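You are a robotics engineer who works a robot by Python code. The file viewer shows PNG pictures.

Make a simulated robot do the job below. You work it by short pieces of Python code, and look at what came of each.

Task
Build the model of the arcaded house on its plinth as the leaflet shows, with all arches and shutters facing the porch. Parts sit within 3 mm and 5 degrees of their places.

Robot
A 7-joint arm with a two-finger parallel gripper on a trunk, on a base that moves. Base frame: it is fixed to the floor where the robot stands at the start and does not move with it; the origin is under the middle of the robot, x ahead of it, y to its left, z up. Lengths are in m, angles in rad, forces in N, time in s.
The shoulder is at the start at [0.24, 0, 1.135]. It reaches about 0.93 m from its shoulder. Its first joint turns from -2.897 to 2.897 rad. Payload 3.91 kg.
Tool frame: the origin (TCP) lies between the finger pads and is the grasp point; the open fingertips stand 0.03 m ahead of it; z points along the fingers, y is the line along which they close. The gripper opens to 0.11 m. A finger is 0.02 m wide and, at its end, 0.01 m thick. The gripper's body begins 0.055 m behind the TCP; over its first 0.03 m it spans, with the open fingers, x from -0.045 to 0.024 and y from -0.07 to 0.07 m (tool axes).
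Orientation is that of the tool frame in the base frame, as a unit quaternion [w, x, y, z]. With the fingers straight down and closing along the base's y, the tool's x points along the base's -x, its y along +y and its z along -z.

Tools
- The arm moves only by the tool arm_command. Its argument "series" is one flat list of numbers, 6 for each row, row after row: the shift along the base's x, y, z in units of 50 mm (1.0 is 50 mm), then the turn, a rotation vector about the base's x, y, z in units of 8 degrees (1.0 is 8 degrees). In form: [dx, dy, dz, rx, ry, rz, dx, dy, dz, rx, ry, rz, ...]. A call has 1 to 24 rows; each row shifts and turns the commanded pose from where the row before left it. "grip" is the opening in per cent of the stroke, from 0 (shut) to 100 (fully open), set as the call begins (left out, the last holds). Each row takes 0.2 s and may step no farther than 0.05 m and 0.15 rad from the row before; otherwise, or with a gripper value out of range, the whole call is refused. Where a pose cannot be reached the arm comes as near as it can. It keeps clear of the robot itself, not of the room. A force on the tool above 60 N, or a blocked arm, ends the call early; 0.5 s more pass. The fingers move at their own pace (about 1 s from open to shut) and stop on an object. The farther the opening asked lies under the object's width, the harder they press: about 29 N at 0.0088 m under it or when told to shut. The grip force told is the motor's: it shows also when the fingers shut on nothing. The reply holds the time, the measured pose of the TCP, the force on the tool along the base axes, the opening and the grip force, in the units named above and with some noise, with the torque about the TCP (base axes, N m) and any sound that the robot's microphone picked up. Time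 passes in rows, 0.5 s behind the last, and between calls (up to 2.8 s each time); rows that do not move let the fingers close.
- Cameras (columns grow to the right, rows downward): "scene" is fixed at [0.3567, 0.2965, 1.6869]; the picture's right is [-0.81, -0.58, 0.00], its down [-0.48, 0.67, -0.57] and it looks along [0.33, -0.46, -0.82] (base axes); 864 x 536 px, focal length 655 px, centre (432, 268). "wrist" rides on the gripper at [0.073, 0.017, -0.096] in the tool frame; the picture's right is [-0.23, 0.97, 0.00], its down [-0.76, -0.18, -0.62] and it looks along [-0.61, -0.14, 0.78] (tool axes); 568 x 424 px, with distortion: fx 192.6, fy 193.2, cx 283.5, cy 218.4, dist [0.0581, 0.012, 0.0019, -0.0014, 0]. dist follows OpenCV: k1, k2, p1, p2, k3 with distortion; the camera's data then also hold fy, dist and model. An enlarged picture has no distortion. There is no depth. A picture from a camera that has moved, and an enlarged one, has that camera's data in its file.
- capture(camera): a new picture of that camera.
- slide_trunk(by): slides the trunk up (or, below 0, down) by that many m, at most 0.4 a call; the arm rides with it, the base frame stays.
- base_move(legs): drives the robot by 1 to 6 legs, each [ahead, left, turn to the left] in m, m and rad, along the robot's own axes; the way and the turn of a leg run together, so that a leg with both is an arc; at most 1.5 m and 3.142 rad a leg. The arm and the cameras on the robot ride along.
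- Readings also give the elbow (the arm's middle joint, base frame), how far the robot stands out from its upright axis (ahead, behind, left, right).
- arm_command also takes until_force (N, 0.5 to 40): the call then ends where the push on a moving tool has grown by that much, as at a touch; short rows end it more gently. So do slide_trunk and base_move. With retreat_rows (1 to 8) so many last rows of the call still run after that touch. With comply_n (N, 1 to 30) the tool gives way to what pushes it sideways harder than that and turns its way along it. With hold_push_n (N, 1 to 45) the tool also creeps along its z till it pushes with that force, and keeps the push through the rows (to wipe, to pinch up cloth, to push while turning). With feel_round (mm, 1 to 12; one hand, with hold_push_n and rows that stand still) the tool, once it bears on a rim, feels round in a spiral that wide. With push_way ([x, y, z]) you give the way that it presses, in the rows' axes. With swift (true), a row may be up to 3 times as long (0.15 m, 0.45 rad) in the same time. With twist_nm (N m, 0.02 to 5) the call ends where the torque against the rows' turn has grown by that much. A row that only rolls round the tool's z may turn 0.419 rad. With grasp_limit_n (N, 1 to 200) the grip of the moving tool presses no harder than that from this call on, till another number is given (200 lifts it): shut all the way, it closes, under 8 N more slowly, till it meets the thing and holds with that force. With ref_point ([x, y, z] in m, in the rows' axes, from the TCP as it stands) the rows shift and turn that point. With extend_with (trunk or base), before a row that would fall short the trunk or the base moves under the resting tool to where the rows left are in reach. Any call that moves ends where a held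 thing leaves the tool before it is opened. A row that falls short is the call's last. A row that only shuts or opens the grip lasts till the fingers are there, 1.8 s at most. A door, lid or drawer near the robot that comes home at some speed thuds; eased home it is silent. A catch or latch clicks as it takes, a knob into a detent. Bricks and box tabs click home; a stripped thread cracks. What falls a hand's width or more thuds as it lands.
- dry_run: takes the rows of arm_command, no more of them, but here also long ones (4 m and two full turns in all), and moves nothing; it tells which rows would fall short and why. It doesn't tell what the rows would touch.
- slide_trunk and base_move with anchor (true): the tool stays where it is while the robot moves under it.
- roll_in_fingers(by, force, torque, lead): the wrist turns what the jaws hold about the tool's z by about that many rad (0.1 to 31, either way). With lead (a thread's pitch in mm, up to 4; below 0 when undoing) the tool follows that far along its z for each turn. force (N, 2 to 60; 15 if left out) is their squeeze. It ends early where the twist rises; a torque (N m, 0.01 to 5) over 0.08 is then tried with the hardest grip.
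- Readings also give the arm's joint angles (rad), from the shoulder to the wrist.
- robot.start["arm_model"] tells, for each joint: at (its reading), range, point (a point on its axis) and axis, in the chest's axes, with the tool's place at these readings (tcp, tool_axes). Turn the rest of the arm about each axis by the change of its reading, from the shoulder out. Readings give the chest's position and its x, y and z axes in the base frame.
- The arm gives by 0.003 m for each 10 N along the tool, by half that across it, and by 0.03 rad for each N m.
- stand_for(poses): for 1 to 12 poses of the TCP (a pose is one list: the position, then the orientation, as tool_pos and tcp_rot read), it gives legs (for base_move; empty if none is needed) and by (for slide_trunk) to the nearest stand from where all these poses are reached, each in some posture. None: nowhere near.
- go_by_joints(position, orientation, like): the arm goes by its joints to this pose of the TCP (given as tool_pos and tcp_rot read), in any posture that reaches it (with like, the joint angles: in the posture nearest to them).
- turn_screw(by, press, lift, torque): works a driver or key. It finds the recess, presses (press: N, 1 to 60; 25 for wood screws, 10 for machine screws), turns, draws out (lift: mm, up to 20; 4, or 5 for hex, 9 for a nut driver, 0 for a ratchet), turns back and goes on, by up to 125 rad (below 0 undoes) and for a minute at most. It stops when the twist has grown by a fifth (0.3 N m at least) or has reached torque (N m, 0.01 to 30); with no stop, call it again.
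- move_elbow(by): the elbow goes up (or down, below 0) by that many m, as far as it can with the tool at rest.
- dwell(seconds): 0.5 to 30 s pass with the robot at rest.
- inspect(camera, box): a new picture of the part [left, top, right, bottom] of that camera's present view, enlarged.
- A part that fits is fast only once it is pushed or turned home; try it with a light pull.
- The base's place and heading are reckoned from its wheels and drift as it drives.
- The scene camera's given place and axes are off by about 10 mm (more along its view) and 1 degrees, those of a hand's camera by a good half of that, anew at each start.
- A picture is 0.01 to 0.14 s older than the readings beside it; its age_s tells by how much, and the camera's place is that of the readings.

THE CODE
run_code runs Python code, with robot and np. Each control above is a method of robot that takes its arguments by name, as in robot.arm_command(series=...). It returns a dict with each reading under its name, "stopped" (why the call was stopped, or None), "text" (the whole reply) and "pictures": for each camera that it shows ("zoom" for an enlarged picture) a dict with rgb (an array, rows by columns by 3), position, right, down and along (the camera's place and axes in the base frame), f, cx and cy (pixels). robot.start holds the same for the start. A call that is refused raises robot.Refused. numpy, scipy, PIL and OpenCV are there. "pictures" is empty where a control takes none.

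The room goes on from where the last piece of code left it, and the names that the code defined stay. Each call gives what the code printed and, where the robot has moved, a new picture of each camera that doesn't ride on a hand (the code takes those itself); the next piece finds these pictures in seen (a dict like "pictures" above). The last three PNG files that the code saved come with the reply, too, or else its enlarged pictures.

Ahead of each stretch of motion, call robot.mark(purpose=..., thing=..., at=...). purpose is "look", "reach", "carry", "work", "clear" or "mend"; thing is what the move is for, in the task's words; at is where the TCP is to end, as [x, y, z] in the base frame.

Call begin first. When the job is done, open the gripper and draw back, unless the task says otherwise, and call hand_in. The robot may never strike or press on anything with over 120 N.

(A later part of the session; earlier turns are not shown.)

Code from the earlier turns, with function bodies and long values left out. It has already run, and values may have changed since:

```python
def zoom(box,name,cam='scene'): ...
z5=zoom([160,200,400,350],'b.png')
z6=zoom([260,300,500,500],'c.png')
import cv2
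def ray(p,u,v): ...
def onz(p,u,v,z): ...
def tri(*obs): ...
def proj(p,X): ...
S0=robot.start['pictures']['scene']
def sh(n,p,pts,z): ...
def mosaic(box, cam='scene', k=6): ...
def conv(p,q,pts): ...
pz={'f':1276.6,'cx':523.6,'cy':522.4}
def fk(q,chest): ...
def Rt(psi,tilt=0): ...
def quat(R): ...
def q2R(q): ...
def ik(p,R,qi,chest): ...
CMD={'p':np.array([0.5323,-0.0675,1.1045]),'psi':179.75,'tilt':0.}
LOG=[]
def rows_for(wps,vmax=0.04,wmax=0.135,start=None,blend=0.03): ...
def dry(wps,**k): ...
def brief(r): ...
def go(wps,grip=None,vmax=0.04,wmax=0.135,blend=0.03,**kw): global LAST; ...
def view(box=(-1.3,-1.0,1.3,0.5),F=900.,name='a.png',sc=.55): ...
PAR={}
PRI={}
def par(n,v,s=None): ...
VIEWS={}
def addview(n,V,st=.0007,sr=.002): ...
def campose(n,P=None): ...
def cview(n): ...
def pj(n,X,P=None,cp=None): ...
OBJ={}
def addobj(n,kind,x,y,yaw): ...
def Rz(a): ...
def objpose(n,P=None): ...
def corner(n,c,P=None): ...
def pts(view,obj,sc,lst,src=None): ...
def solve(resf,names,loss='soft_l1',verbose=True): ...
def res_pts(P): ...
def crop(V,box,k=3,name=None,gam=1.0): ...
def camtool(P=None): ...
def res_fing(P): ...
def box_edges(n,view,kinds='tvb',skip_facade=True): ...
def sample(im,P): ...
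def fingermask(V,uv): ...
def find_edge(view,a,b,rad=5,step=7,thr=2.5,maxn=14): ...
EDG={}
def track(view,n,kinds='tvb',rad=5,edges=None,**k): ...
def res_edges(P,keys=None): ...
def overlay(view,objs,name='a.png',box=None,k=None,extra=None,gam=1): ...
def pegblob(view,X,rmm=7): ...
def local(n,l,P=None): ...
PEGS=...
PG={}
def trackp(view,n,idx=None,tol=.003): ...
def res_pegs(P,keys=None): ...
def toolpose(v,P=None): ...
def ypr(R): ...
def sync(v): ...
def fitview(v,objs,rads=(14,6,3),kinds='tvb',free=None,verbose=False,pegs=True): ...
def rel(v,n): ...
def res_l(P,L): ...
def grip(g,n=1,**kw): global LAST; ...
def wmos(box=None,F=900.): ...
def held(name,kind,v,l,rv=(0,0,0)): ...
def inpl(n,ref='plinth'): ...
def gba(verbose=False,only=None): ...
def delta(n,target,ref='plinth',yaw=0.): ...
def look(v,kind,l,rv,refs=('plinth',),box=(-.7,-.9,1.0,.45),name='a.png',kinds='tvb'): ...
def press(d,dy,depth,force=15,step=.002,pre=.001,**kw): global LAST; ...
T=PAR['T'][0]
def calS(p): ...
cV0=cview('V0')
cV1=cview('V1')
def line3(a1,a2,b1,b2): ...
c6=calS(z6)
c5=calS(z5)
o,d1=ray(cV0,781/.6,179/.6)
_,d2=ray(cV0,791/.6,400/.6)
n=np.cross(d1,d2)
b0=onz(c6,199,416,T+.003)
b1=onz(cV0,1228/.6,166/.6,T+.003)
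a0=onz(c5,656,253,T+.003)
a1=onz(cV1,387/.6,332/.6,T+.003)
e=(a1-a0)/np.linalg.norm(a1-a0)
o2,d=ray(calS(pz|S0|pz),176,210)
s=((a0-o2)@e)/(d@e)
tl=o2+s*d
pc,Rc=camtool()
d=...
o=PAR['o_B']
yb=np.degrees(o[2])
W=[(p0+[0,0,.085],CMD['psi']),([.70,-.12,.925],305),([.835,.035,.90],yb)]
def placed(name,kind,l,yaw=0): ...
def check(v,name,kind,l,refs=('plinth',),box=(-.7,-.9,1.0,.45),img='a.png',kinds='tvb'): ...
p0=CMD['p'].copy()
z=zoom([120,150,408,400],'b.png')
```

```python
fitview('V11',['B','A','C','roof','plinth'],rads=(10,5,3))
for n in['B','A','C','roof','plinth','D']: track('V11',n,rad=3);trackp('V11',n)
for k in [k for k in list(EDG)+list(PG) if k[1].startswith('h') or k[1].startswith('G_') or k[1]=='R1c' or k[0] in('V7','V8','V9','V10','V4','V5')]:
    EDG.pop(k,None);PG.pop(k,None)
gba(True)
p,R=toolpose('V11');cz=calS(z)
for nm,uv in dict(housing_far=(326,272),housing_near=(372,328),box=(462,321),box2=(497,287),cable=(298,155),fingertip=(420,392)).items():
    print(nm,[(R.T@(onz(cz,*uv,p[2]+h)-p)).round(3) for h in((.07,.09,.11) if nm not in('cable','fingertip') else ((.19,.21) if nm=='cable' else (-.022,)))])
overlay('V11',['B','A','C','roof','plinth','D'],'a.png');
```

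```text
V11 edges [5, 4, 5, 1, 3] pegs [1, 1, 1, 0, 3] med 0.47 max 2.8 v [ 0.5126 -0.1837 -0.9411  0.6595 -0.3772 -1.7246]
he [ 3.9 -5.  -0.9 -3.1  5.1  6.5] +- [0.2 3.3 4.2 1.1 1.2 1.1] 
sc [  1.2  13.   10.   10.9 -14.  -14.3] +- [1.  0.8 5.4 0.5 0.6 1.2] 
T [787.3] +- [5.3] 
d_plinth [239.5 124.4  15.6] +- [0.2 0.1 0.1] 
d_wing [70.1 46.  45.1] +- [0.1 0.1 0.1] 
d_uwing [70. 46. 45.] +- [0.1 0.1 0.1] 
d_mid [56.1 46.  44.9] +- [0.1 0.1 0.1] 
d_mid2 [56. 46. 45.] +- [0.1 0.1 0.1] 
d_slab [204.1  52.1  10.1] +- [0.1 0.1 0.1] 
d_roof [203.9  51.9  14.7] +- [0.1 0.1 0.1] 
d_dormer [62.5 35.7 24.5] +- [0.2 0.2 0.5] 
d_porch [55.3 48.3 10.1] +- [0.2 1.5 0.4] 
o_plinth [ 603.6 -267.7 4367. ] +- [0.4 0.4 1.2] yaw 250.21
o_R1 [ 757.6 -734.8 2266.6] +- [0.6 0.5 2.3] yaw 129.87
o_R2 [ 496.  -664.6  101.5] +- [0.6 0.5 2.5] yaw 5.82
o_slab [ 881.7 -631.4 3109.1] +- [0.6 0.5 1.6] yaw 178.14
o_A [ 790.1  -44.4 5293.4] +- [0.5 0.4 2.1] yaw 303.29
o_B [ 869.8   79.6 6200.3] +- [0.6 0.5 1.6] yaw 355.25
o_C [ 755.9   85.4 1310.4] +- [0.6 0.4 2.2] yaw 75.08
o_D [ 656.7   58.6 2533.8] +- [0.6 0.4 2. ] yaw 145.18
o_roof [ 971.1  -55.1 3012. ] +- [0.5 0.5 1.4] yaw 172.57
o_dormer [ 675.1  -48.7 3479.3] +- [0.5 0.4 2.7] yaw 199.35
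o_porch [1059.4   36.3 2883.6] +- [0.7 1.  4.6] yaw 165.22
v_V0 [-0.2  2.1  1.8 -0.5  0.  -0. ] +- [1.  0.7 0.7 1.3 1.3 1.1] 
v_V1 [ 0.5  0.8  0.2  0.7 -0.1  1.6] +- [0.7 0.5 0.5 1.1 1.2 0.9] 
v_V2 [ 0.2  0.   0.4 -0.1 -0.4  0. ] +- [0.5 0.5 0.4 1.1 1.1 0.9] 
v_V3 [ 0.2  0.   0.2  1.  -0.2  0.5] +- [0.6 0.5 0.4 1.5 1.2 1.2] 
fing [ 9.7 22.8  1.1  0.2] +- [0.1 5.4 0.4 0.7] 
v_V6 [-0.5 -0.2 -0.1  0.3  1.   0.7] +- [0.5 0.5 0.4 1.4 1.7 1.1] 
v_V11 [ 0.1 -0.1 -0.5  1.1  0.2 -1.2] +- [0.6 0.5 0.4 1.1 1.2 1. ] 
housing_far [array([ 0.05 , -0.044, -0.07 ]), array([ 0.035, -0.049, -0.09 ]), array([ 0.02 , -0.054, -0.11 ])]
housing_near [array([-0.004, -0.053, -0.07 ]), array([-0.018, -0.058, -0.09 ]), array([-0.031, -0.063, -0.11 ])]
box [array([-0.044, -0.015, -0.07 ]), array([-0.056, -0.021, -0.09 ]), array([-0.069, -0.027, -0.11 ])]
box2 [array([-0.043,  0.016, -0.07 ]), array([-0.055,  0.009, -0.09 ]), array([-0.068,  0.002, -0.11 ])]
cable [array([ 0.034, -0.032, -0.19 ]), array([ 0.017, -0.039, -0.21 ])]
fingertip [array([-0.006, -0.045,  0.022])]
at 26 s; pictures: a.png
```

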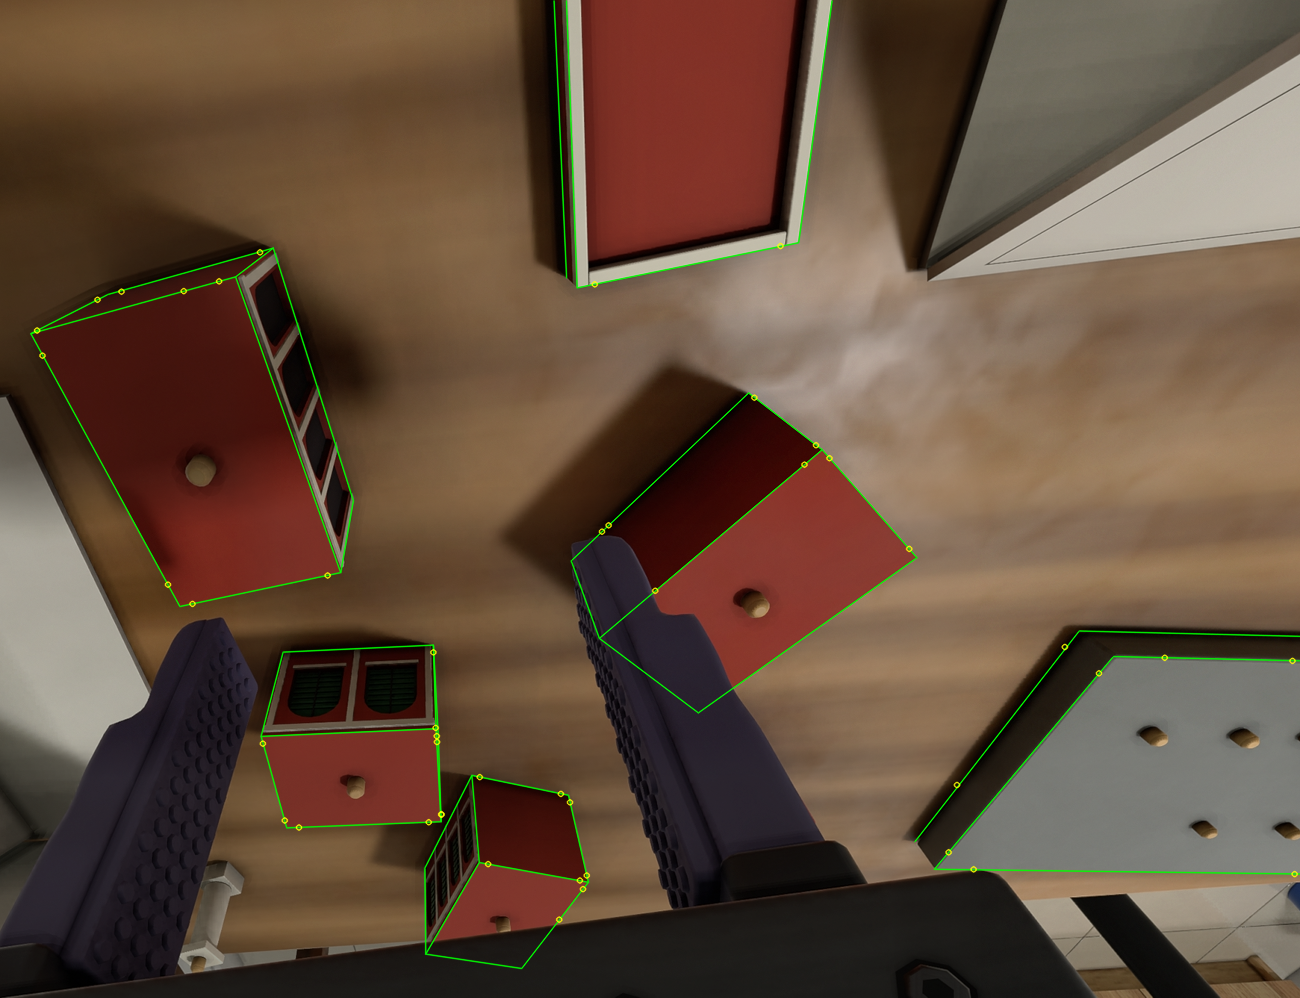

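```python
T=PAR['T'][0];sync('V11')
o=PAR['o_B'];yb=np.degrees(o[2])
r=go([([o[0],o[1],.874],yb),([o[0],o[1],T+.035],yb)],vmax=.022,blend=.015)
def pre(v,n,box=(-.7,-.8,.7,.45),kinds='tvb',rads=(14,6,3)):
    addview(v,view(box,name=None),.001,.002);fitview(v,[n],rads=rads,kinds=kinds)
    a=rel(v,n);print('in hand',(a[0]*1000).round(2),a[1].round(2));overlay(v,[n],'a.png');return a
lh,rvh=pre('V12','B')
```

```text
sync [-2.1733 -0.2683 -0.7332] 0.3 lean [-0.18  0.11 -0.  ]
t 28.2 stop None pos [0.8726, 0.0806, 0.8201] rot [0.0, 0.999, -0.041, 0.002] F [-0.3, -0.4, -0.4] Tq [0.01, -0.03, 0.0] w 0.0707 0.0 q [-0.979, 1.574, 1.944, 0.908, 1.33, 1.278, 0.185] chest z 1.133
    ["joints allow a turn about the tool's z of: [2.793, -3.316]"]
   cmd [0.8698 0.0796 0.8223] 355.25 0.0
cam in cmd frame [ 0.0735  0.0157 -0.095 ] [-0.2249 -0.7647 -0.6039  0.9744 -0.1765 -0.1394  0.     -0.6197  0.7848]
cam in read frame [ 0.0712  0.0169 -0.0969]
V12 edges [5] pegs [1] med 0.34 max 1.7 v [ 0.6487  0.1669  0.7542 -0.344  -0.4901 -1.1516]
in hand [-1.31  1.6  34.04] [ 0.06  0.21 -0.05]
at 28 s; pictures: scene, a.png
```

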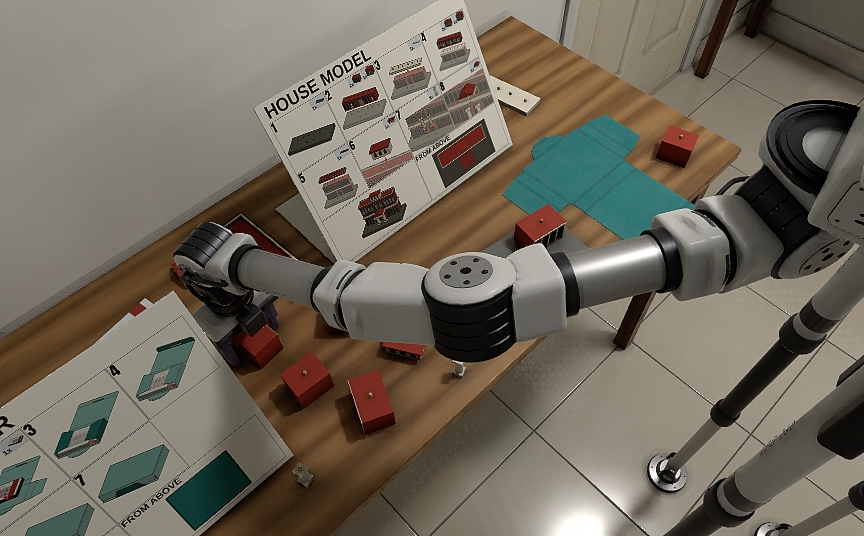

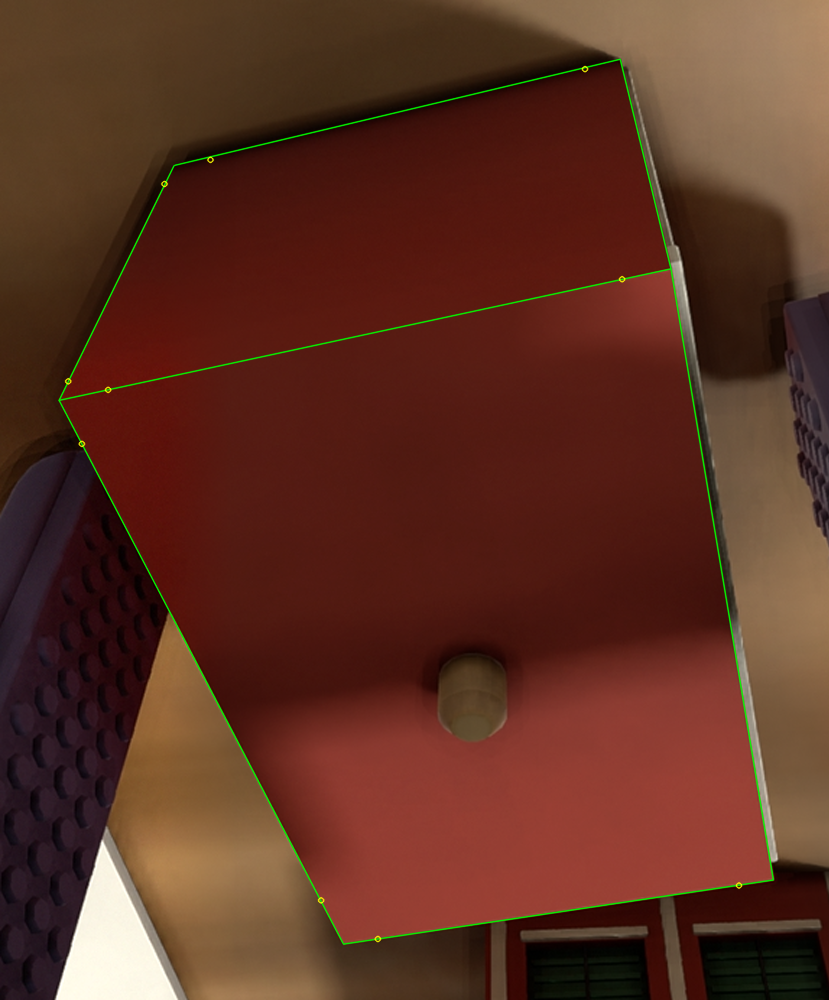

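```python
_rows_for=rows_for
SETTLE=[0]
def rows_for(wps,vmax=0.04,wmax=0.135,start=None,blend=0.03):
    rows,Q=_rows_for(wps,vmax,wmax,start,blend);n=SETTLE[0]
    if n: rows=np.r_[rows,np.zeros((n,6))];Q=np.r_[Q,np.repeat(Q[-1:],n,0)]
    return rows,Q
def gos(wps,settle=2,**k):
    SETTLE[0]=settle
    try: return go(wps,**k)
    finally: SETTLE[0]=0
def tcp_for(l,lh,psi,tilt=0,ref='plinth'):
    return local(ref,l)-Rt(psi,tilt)@np.array(lh)
r=grip(0);assert .04<r['gripper_width']<.05
pl=np.degrees(PAR['o_plinth'][2]);lh=np.array([lh[0],0,lh[2]])
X=tcp_for([-.064,.027,.0158],lh,pl)
robot.mark(purpose='carry',thing='second ground-floor arcade wing',at=X.tolist())
p0=CMD['p'].copy()
r=gos([(p0+[-.003,-.004,.078],yb),([.76,-.06,.91],305),(X+[0,0,.07],pl),(X+[0,0,.013],pl)],blend=.035)
h=look('V13','wing',lh,[0,0,.2],refs=('plinth','G_r'),box=(-.7,-1.05,1.1,.45))
```

```text
t 29.4 stop None pos [0.8725, 0.0809, 0.82] rot [0.0, 0.999, -0.04, 0.002] F [0.2, 0.2, -0.1] Tq [-0.02, 0.01, 0.01] w 0.0453 29.3 q [-0.979, 1.573, 1.944, 0.906, 1.33, 1.278, 0.185] chest z 1.133
    ['mean force: [0.0, -0.2, 0.34]', "joints allow a turn about the tool's z of: [2.793, -3.316]"]
t 33.6 stop None pos [0.65, -0.2182, 0.845] rot [0.002, -0.575, 0.818, 0.001] F [-0.2, -0.5, -0.8] Tq [0.02, -0.01, 0.01] w 0.0453 28.8 q [-1.213, 1.761, 1.922, 2.285, 1.658, 1.185, 0.857] chest z 1.1329
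    ['mean force: [0.79, 0.34, -1.11]', "joints allow a turn about the tool's z of: [2.094, -3.84]"]
   cmd [ 0.6503 -0.2179  0.8502] 250.21 0.0
cam in cmd frame [ 0.0744  0.0158 -0.09  ] [-0.2282 -0.7608 -0.6074  0.9736 -0.179  -0.1414 -0.0011 -0.6237  0.7817]
cam in read frame [ 0.0736  0.0156 -0.0955]
V13 edges [3, 2] pegs [2, 0] med 0.79 max 4.7 v [-1.2036  0.7104  0.9895  2.579  -2.1682 -1.8473]
V13 edges [5] pegs [1] med 0.06 max 0.2 v [-1.2036  0.7104  0.9895  2.579  -2.1682 -1.8473]
in hand [-1.47 -0.04 33.9 ] [0.06 0.16 0.23] in plinth [-64.    27.43  23.97] [0.09 0.46 0.05]
at 34 s; pictures: scene, a.png
```

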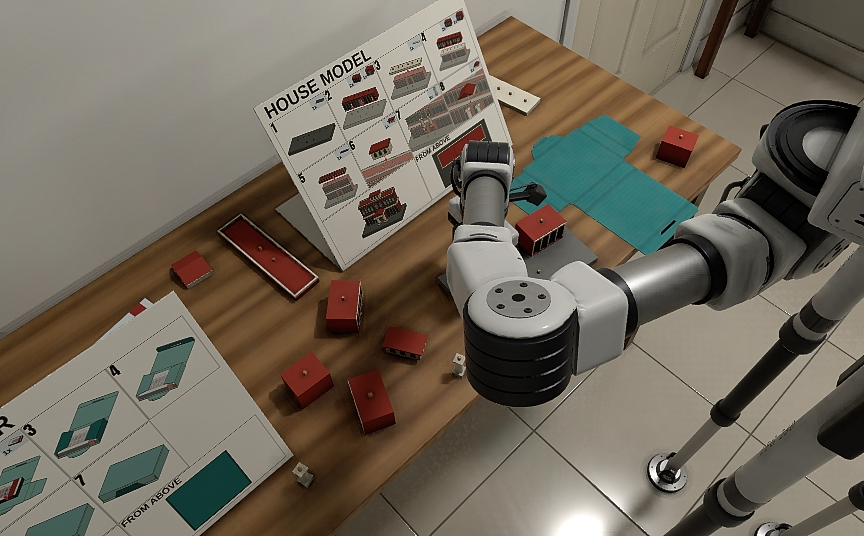

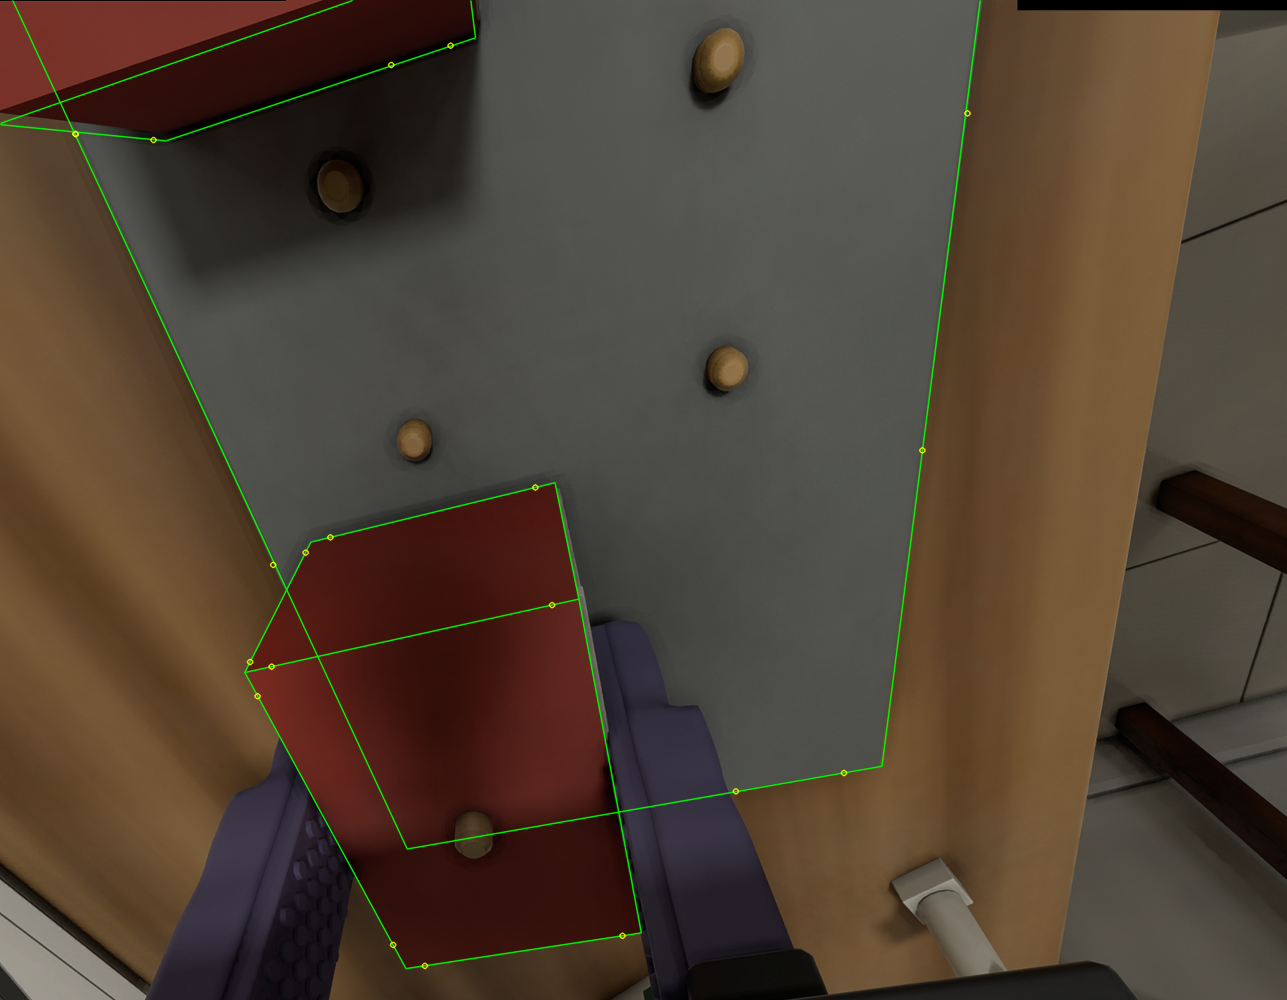

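```python
def pegblob(view,X,rmm=7):
    V=VIEWS[view];p,R=campose(view);dep=(X-p)@R[:,2]
    if dep<.02: return None
    c=pj(view,X)[0];obl=np.linalg.norm(X-p)/dep;sc=V['f']/dep*.001*obl**.5;r=int(rmm*sc*1.3)+3;H,W=V['rgb'].shape[:2]
    x0,y0=max(0,int(c[0])-r),max(0,int(c[1])-r);x1,y1=min(W,int(c[0])+r),min(H,int(c[1])+r)
    if x1-x0<r or y1-y0<r: return None
    im=cv2.GaussianBlur(cv2.resize(V['rgb'][y0:y1,x0:x1],None,fx=3,fy=3,interpolation=cv2.INTER_CUBIC).astype('f4'),(0,0),2.5)+1
    gr=im[...,1]/im[...,0];br=im[...,2]/im[...,0]
    ring=np.r_[gr[0],gr[-1],gr[:,0],gr[:,-1]];onred=np.median(ring)<.5
    m=((gr>.5)&(gr<.95)&(br<.7) if onred else (gr>.35)&(gr<.86)&(br<.62)).astype('u1');m=cv2.morphologyEx(m,cv2.MORPH_OPEN,np.ones((5,5),'u1'))
    n,lab,st,ce=cv2.connectedComponentsWithStats(m);best=None
    for i in range(1,n):
        a=st[i,4]/9/sc**2;x,y,w,h=st[i,:4]
        if 18<a<110 and x>0 and y>0 and x+w<m.shape[1] and y+h<m.shape[0]:
            hull=cv2.convexHull(np.argwhere(lab==i)[:,::-1].astype('i4'));M=cv2.moments(hull)
            if st[i,4]/M['m00']<.85: continue
            q=(np.array([M['m10'],M['m01']])/M['m00']+.5)/3-.5+[x0,y0]
            if best is None or np.linalg.norm(q-c)<np.linalg.norm(best-c): best=q
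    return best
PRI['v_V13']=(np.zeros(6),np.array([.003]*3+[.005]*3))
fitview('V13',['plinth'],rads=(5,3));print(res_edges(PAR,[('V13','plinth')]),res_pegs(PAR,[('V13','plinth')]))
held('hV13','wing','V13',lh,[0,0,.2]);fitview('V13',['hV13'],free=['o_hV13'],rads=(8,4,3));print(inpl('hV13'),rel('V13','hV13'),toolpose('V13')[0],ypr(toolpose('V13')[1]))
print(LOG[-1][1]['text'])
overlay('V13',['plinth','G_r','hV13'],'a.png',extra=local('plinth',PEGS['plinth']));
```

```text
V13 edges [3] pegs [3] med 0.58 max 1.2 v [-1.141   0.702   0.6371  4.9575 -3.3645  4.5521]
[-1.2436  0.0989  0.0629  0.9788  0.84   -0.3128] [-0.3696 -0.2124  0.1077  0.2902 -0.2991 -0.3815]
V13 edges [5] pegs [1] med 0.05 max 0.2 v [-1.141   0.702   0.6371  4.9575 -3.3645  4.5521]
(array([-64.4681,  27.0475,  23.8243]), array([0.1089, 0.612 , 0.4197])) (array([-0.0015, -0.    ,  0.0339]), array([0.0669, 0.1583, 0.2331])) [ 0.6503 -0.2179  0.845 ] (np.float64(-109.60450317411221), array([ 0.042 , -0.4537,  0.0002]))
time: 33.6
tool_pos: [0.65, -0.2182, 0.845]
tcp_rot: [0.002, -0.575, 0.818, 0.001]
force: [-0.2, -0.5, -0.8]
mean force: [0.79, 0.34, -1.11]
wrist_torque: [0.02, -0.01, 0.01]
gripper_width: 0.0453
finger_force: 28.8
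joint angles: [-1.213, 1.761, 1.922, 2.285, 1.658, 1.185, 0.857]
elbow: [0.4558, 0.0515, 1.1889]
joints allow a turn about the tool's z of: [2.094, -3.84]
trunk travel left (down, up): [-0.648, 0.034]
robot x, y, heading: [0.06, -0.2638, -0.004]
stands out: [0.651, 0.34, 0.397, 0.34]
chest position: [0.2009, -0.2676, 1.1329]
chest axes: [[1.0, -0.004, -0.0001], [0.004, 1.0, 0.0], [0.0001, 0.0, 1.0]]
at 34 s; pictures: a.png
```

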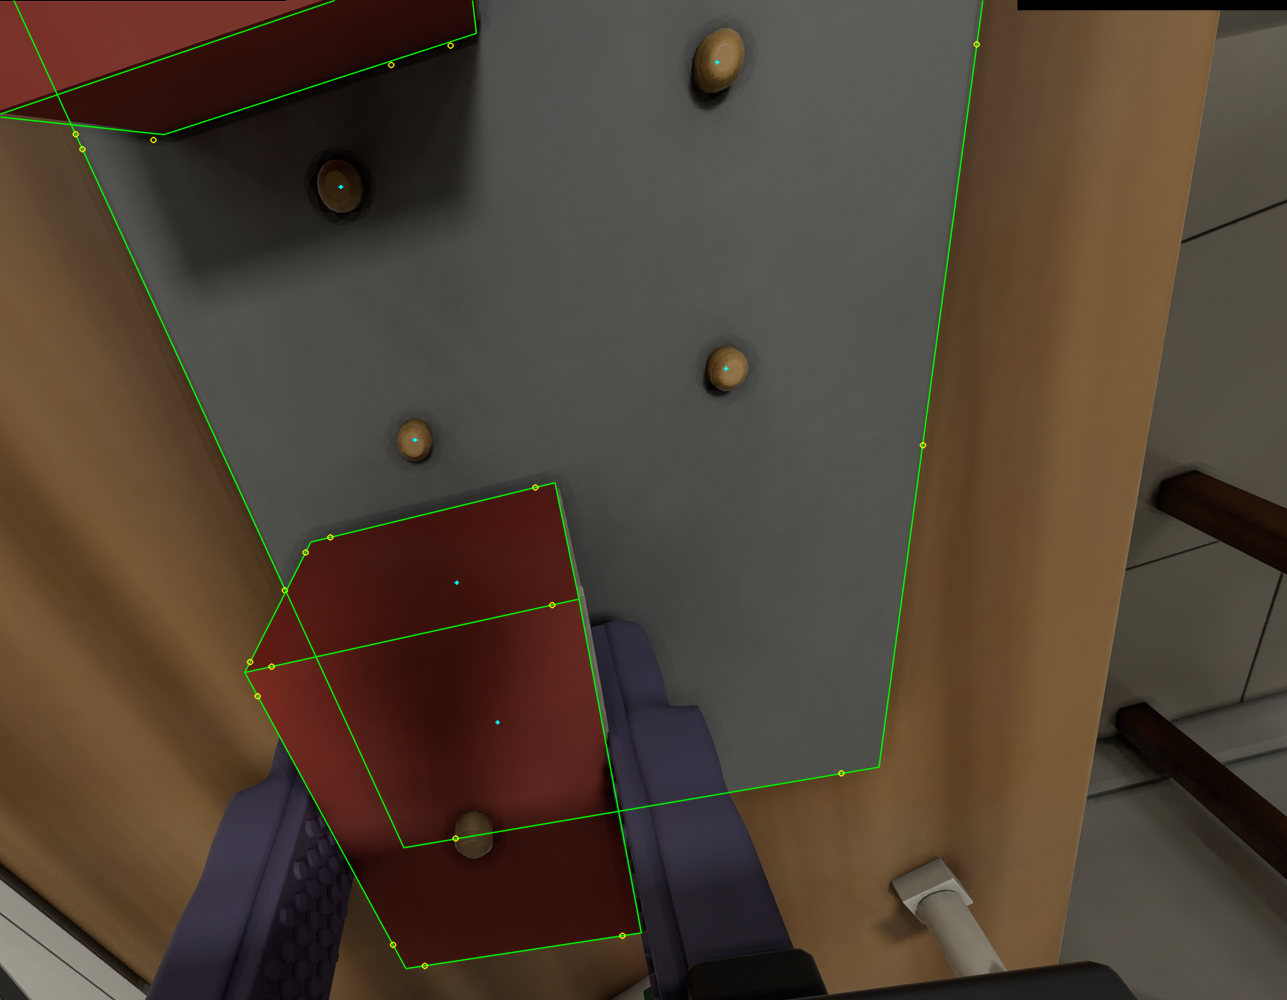

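```python
sync('V13')
d,dy=delta('hV13',[-.064,.027,.0158]);print(d,dy)
robot.mark(purpose='work',thing='second ground-floor arcade wing',at=(CMD['p']+d).tolist())
r=press(d*[.7,.7,1],dy*.6,-d[2]+.004,force=15)
def look(v,kind,l,rv,refs=('plinth',),box=(-.7,-1.05,1.1,.45),name='a.png',kinds='tvb',rk='tv'):
    addview(v,view(box,name=None),.002,.003)
    fitview(v,list(refs),rads=(12,5,3),kinds=rk)
    h='h'+v;held(h,kind,v,l,rv);fitview(v,[h],free=['o_'+h],rads=(10,5,3),kinds=kinds)
    a=rel(v,h);b=inpl(h);print('in hand',(a[0]*1000).round(2),a[1].round(2),'in plinth',b[0].round(2),b[1].round(2),'tool',toolpose(v)[0]-CMD['p'])
    if name: overlay(v,list(refs)+[h],name,extra=np.vstack([local(n,PEGS[OBJ[n]['kind']]) for n in refs if OBJ[n]['kind'] in PEGS]))
    return h
lh,rvh=rel('V13','hV13')
h=look('V14','wing',lh,rvh,refs=('plinth',))
```

```text
sync [ 0.0029  0.042  -5.1367] 0.19 lean [ 0.04 -0.45 -0.  ]
[-0.0002 -0.0004 -0.008 ] -0.41971894143255534
t 36.0 stop stopped in row 10: the force on the tool changed by as much as was asked; the commanded pose now lies on the row's line, as far along as the tool got pos [0.651, -0.2184, 0.8416] rot [-0.002, -0.571, 0.821, 0.0] F [-0.1, -0.1, 1.8] Tq [-0.01, 0.04, 0.0] w 0.0453 29.0 q [-1.211, 1.756, 1.927, 2.274, 1.655, 1.182, 0.874] chest z 1.1328
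    ['mean force: [-4.61, -1.7, 12.66]', "joints allow a turn about the tool's z of: [2.094, -3.84]", "stopped in row 10: the force on the tool changed by as much as was asked; the commanded pose now lies on the row's line, as far along as the tool got"]
   cmd [ 0.6501 -0.2182  0.833 ]
cam in cmd frame [ 0.0729  0.015  -0.0966] [-0.2352 -0.7632 -0.6019  0.972  -0.1855 -0.1446 -0.0012 -0.619   0.7854]
cam in read frame [ 0.0734  0.0154 -0.0963]
V14 edges [3] pegs [3] med 0.28 max 2.1 v [-1.0807  0.8936  0.6033  4.5294 -1.5894  4.0027]
V14 edges [5] pegs [1] med 0.07 max 0.2 v [-1.0807  0.8936  0.6033  4.5294 -1.5894  4.0027]
in hand [-1.46 -0.01 33.88] [0.02 0.14 0.23] in plinth [-64.84  28.01  21.24] [-0.11  0.21 -0.09] tool [0.0014 0.0005 0.0008]
at 36 s; pictures: scene, a.png
```

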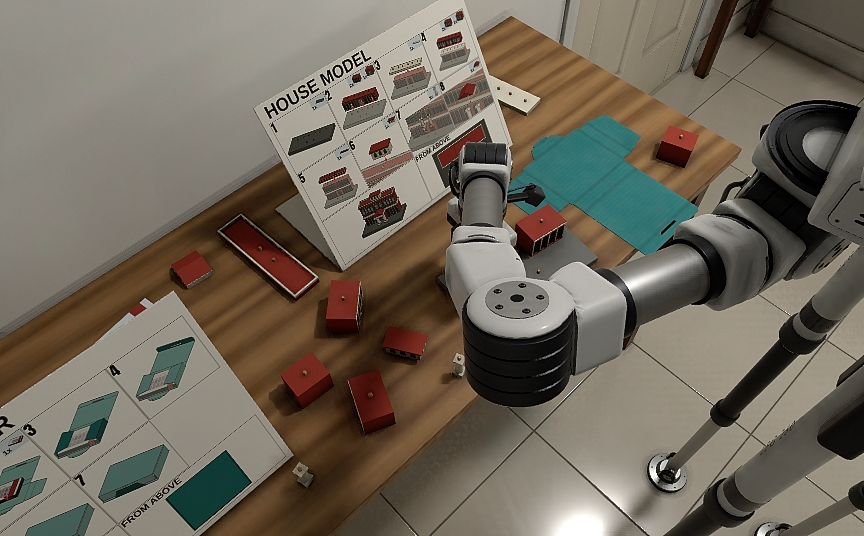

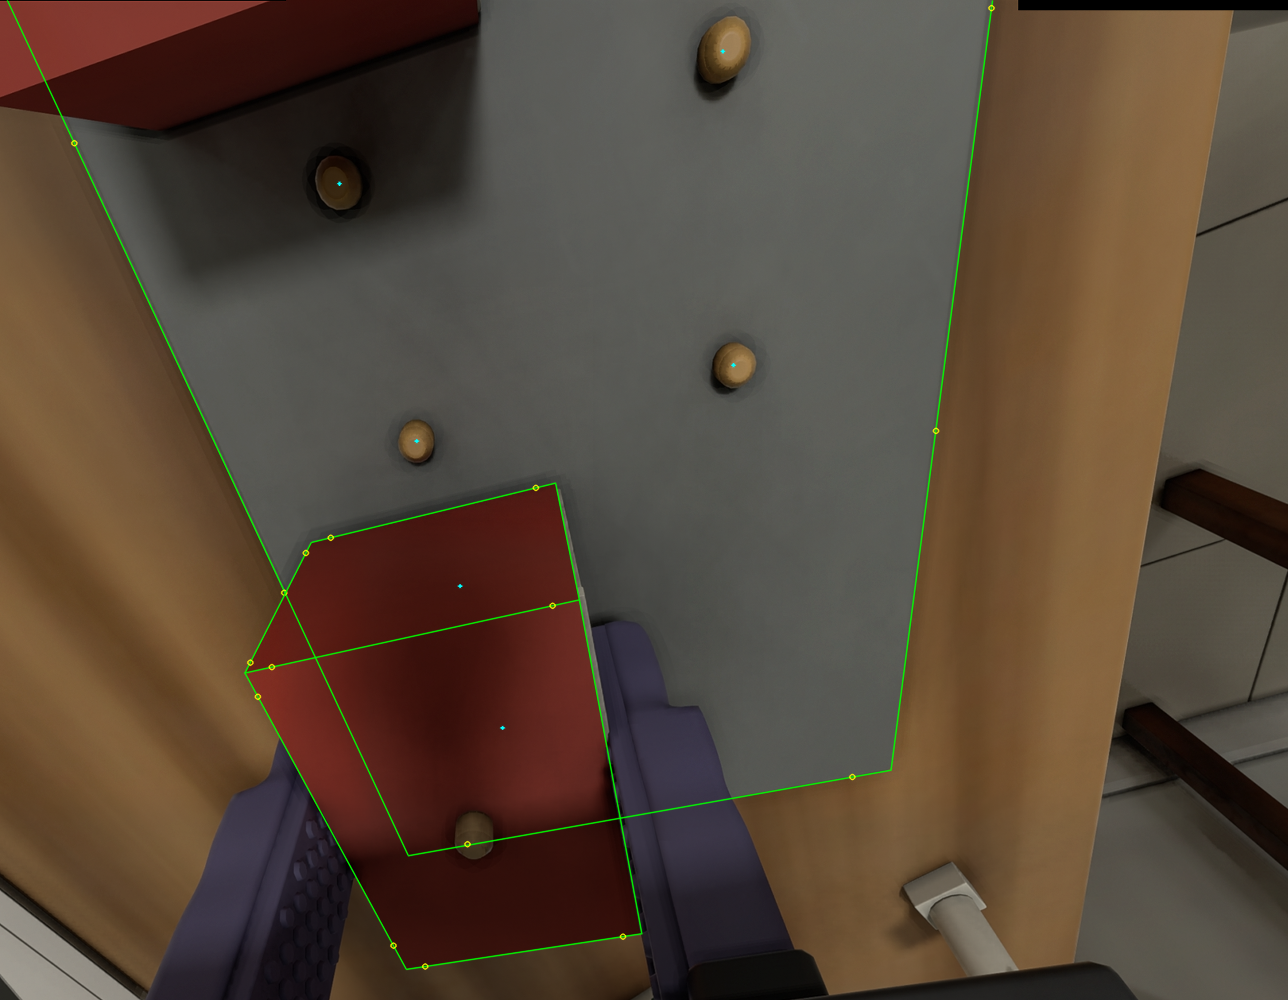

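```python
sync('V14')
d,dy=delta('hV14',[-.064,.0268,.0158]);print(d,dy)
robot.mark(purpose='mend',thing='second ground-floor arcade wing',at=(CMD['p']+d).tolist())
r=press(d,dy,-d[2]+.004,force=15,pre=-.0006)
h=look('V15','wing',lh,rvh,refs=('plinth',))
```

```text
sync [1.3738 0.5036 0.8452] -0.26 lean [-0.13 -0.06  0.  ]
[-0.0014 -0.0004 -0.0054] 0.09148179493859289
t 38.2 stop None pos [0.6501, -0.2196, 0.8362] rot [-0.001, -0.571, 0.821, -0.001] F [1.3, -1.6, 13.0] Tq [-0.07, 0.01, -0.02] w 0.0453 29.2 q [-1.208, 1.747, 1.941, 2.274, 1.67, 1.173, 0.869] chest z 1.1317
    ['mean force: [1.0, -1.15, 13.26]', "joints allow a turn about the tool's z of: [2.094, -4.014]"]
   cmd [ 0.6501 -0.218   0.833 ]
cam in cmd frame [ 0.0736  0.0164 -0.0993] [-0.2318 -0.7623 -0.6043  0.9728 -0.1816 -0.144   0.     -0.6212  0.7837]
cam in read frame [ 0.0725  0.0164 -0.0959]
V15 edges [3] pegs [3] med 0.35 max 3.2 v [-0.6279  0.5089  1.4024  0.9112 -1.056   2.9827]
V15 edges [5] pegs [1] med 0.08 max 0.2 v [-0.6279  0.5089  1.4024  0.9112 -1.056   2.9827]
in hand [-1.47 -0.02 33.89] [0.02 0.15 0.24] in plinth [-63.87  27.25  16.09] [ 0.03  0.15 -0.11] tool [ 0.0003 -0.0002  0.0043]
at 38 s; pictures: scene, a.png
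```

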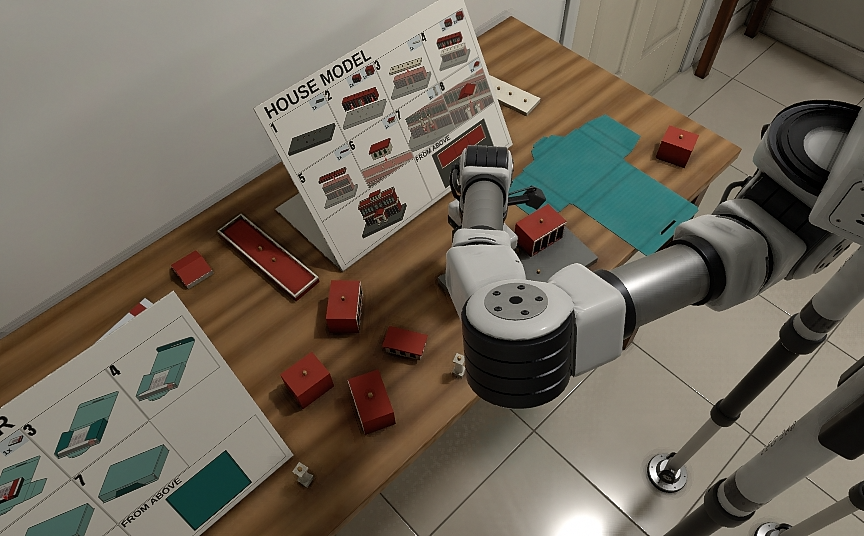

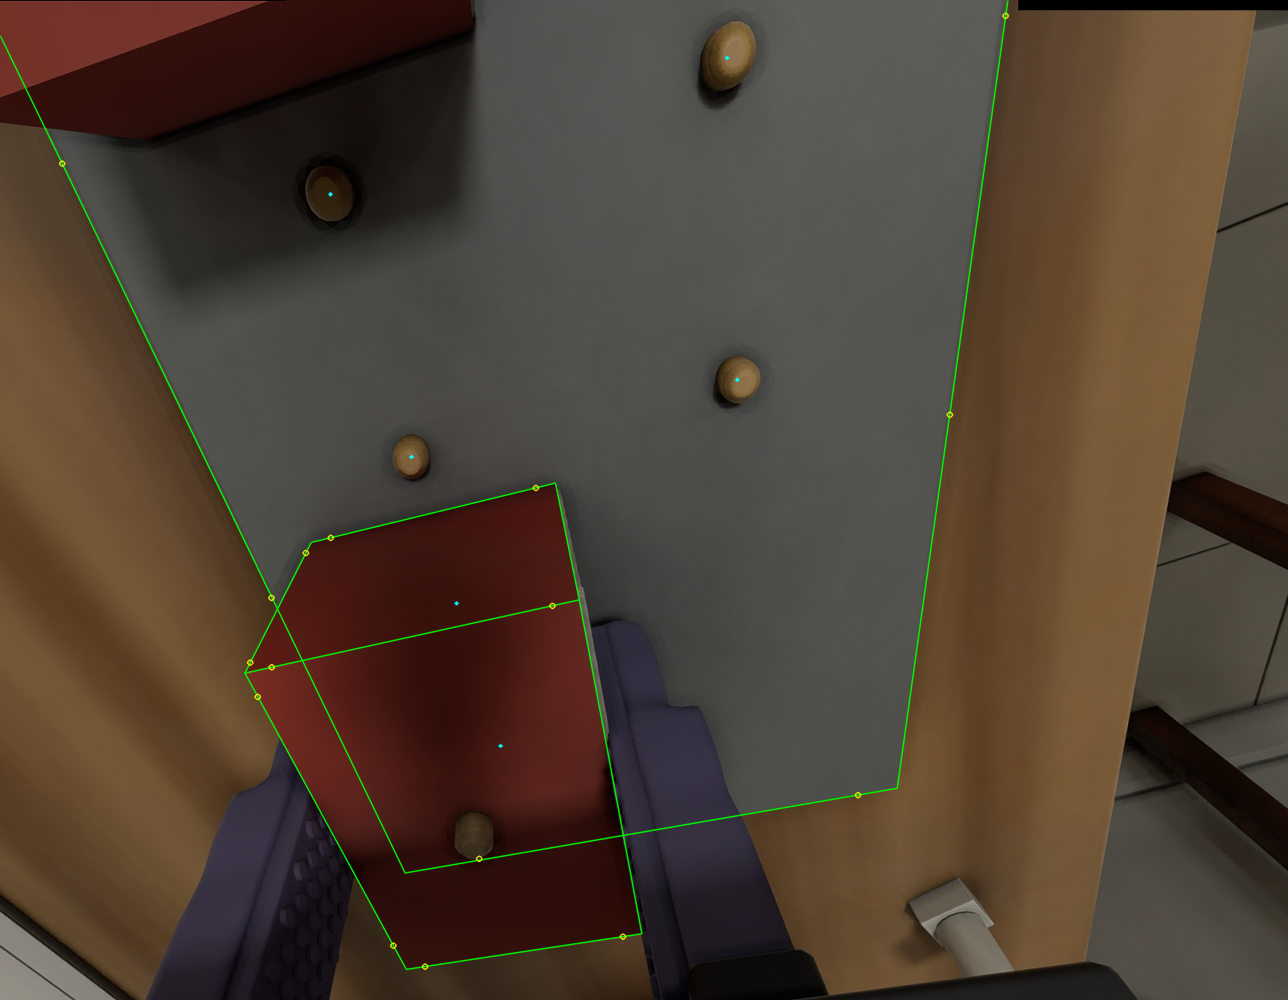

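```python
robot.mark(purpose='clear',thing='second ground-floor arcade wing',at=(CMD['p']+[0,0,.07]).tolist())
r=grip(66)
PAR['d_plinth'][2]=.016
check('V16','G_l','wing',[-.064,.027,.016],img=None,box=(-.7,-1.05,1.1,.45))
o=PAR['o_R2'];yb=np.degrees(o[2])+360;p0=CMD['p'].copy()
W=[(p0+[0,0,.075],CMD['psi']),([.57,-.46,.915],315),([o[0],o[1],.905],yb),([o[0],o[1],.872],yb)]
dry(W+[([o[0],o[1],.822],yb)])
robot.mark(purpose='reach',thing='door block',at=[o[0],o[1],T+.035])
r=gos(W,settle=1,blend=.03)
lh,rvh=pre('V17','R2')
```

```text
t 39.4 stop None pos [0.6496, -0.2199, 0.836] rot [-0.002, -0.571, 0.821, 0.0] F [-0.7, 0.3, -0.8] Tq [-0.03, 0.01, 0.0] w 0.0727 0.1 q [-1.208, 1.749, 1.943, 2.274, 1.67, 1.175, 0.867] chest z 1.1327
    ['mean force: [0.33, 0.1, 0.55]', "joints allow a turn about the tool's z of: [2.094, -3.84]"]
cam in cmd frame [ 0.0728  0.0169 -0.0995] [-0.232  -0.7626 -0.604   0.9728 -0.1836 -0.1419 -0.0026 -0.6205  0.7842]
cam in read frame [ 0.0713  0.0168 -0.0962]
V16 edges [3] pegs [3] med 0.55 max 1.1 v [ 0.2069 -0.5247  0.5815  1.1229  0.7629  2.8453]
V16 edges [5] pegs [1] med 0.07 max 0.4 v [ 0.2069 -0.5247  0.5815  1.1229  0.7629  2.8453]
G_l in plinth [-63.96  27.3   16.29] [-0.11  0.06 -0.13]
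sync [ 0.523  -0.2828  3.5502] -0.14 lean [-0.24  0.05 -0.  ]
every row is in reach
t 43.7 stop None pos [0.4951, -0.6641, 0.8655] rot [0.003, 0.999, 0.051, 0.002] F [-0.6, -0.6, 0.3] Tq [-0.03, -0.02, -0.02] w 0.0727 0.0 q [0.152, 1.752, 1.862, 2.014, 1.534, 1.23, -2.241] chest z 1.1345
    ["joints allow a turn about the tool's z of: [5.236, -0.698]"]
   cmd [ 0.496  -0.6646  0.872 ] 365.82 0.0
cam in cmd frame [ 0.0715  0.0157 -0.0907] [-0.2271 -0.7652 -0.6025  0.9739 -0.1804 -0.138  -0.0031 -0.6181  0.786 ]
cam in read frame [ 0.0728  0.0169 -0.0968]
V17 edges [5] pegs [1] med 0.26 max 0.5 v [ 0.0362 -1.6445 -0.2072 -1.0442 -0.2982  0.8491]
in hand [ 1.1  -0.99 78.34] [ 0.31  0.26 -0.04]
at 44 s; pictures: scene, a.png
```

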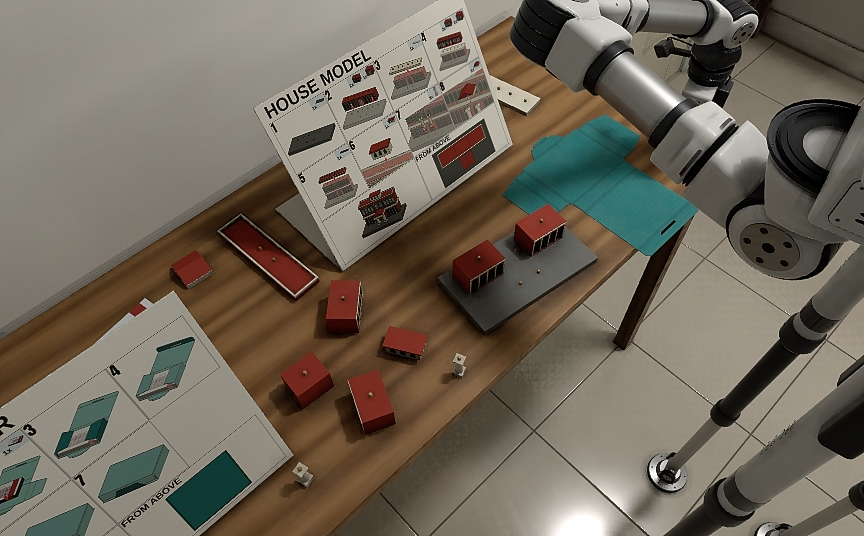

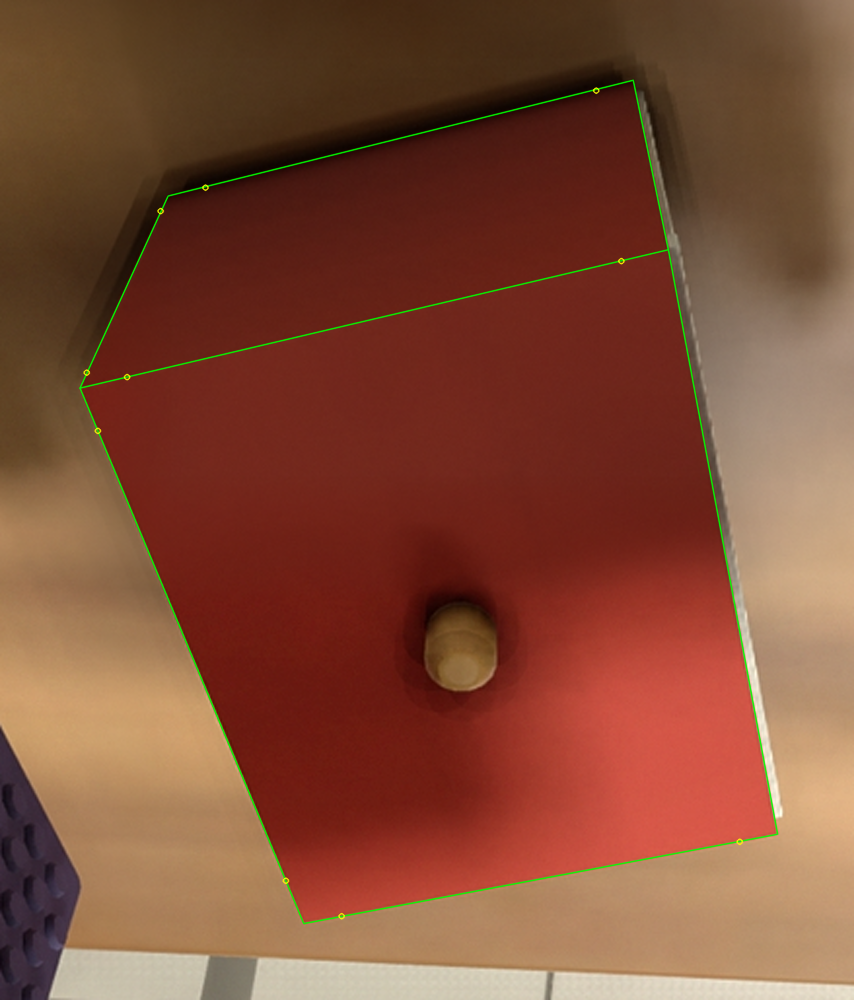

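```python
sync('V17')
r=go([([o[0],o[1],T+.035],yb)],vmax=.02)
lh,rvh=pre('V18','R2',box=(-.6,-.7,.6,.45))
assert abs(lh[1])<.004 and abs(lh[0])<.004
r=grip(0);assert .04<r['gripper_width']<.05
lh=np.array([lh[0],0,lh[2]])
X=tcp_for([0,.027,.016],lh,pl)
robot.mark(purpose='carry',thing='door block',at=X.tolist())
p0=CMD['p'].copy()
r=gos([(p0+[0,0,.10],yb),(X+[0,0,.09],pl),(X+[0,0,.058],pl)],blend=.04,settle=2)
h=look('V19','mid',lh,[0,0,.2],refs=('plinth','G_r','G_l'))
```

```text
sync [-1.3886 -0.7128 -6.3321] 0.04 lean [-0.31  0.26 -0.  ]
t 44.9 stop None pos [0.4978, -0.6638, 0.8238] rot [0.002, 0.999, 0.051, 0.003] F [0.1, -1.1, -0.1] Tq [0.01, 0.02, 0.02] w 0.0727 0.2 q [0.173, 1.693, 1.939, 1.984, 1.614, 1.185, -2.25] chest z 1.1345
    ["joints allow a turn about the tool's z of: [5.236, -0.698]"]
   cmd [ 0.496  -0.6646  0.8223] 365.82 0.0
cam in cmd frame [ 0.0734  0.0165 -0.0987] [-0.2279 -0.7652 -0.6022  0.9737 -0.1817 -0.1373 -0.0044 -0.6176  0.7865]
cam in read frame [ 0.0721  0.0176 -0.0967]
V18 edges [5] pegs [1] med 0.31 max 0.5 v [ 0.4366 -0.8763 -0.3692 -0.0218  0.1474  0.2643]
in hand [-1.03 -0.87 36.47] [0.33 0.26 0.04]
t 46.1 stop None pos [0.4978, -0.6639, 0.8238] rot [0.002, 0.999, 0.051, 0.003] F [-0.3, -0.1, 0.0] Tq [0.01, -0.01, 0.02] w 0.0455 28.4 q [0.173, 1.693, 1.939, 1.984, 1.614, 1.185, -2.25] chest z 1.1345
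    ['mean force: [-0.19, 0.1, 0.23]', "joints allow a turn about the tool's z of: [5.236, -0.698]"]
t 50.4 stop None pos [0.631, -0.2766, 0.8993] rot [-0.002, -0.576, 0.818, 0.001] F [0.8, -0.5, 0.1] Tq [-0.03, 0.0, 0.01] w 0.0455 28.0 q [-1.141, 1.761, 1.749, 2.377, 1.56, 1.311, 0.695] chest z 1.1359
    ['mean force: [0.4, 0.06, -1.59]', "joints allow a turn about the tool's z of: [2.269, -3.665]"]
   cmd [ 0.6287 -0.2779  0.8978] 250.21 0.0
cam in cmd frame [ 0.071   0.0145 -0.0987] [-0.2266 -0.7637 -0.6046  0.9741 -0.1797 -0.1379 -0.0035 -0.6201  0.7845]
cam in read frame [ 0.0732  0.0167 -0.097 ]
V19 edges [3, 3, 1] pegs [2, 1, 0] med 0.54 max 2.6 v [ 1.205   0.1954 -0.449   3.1232  4.9082  1.9985]
V19 edges [5] pegs [1] med 0.1 max 0.3 v [ 1.205   0.1954 -0.449   3.1232  4.9082  1.9985]
in hand [-0.98 -0.17 36.39] [0.27 0.25 0.12] in plinth [-2.76 29.58 75.73] [-0.29  0.22  0.25] tool [0.0036 0.0017 0.0017]
at 50 s; pictures: scene, a.png
```

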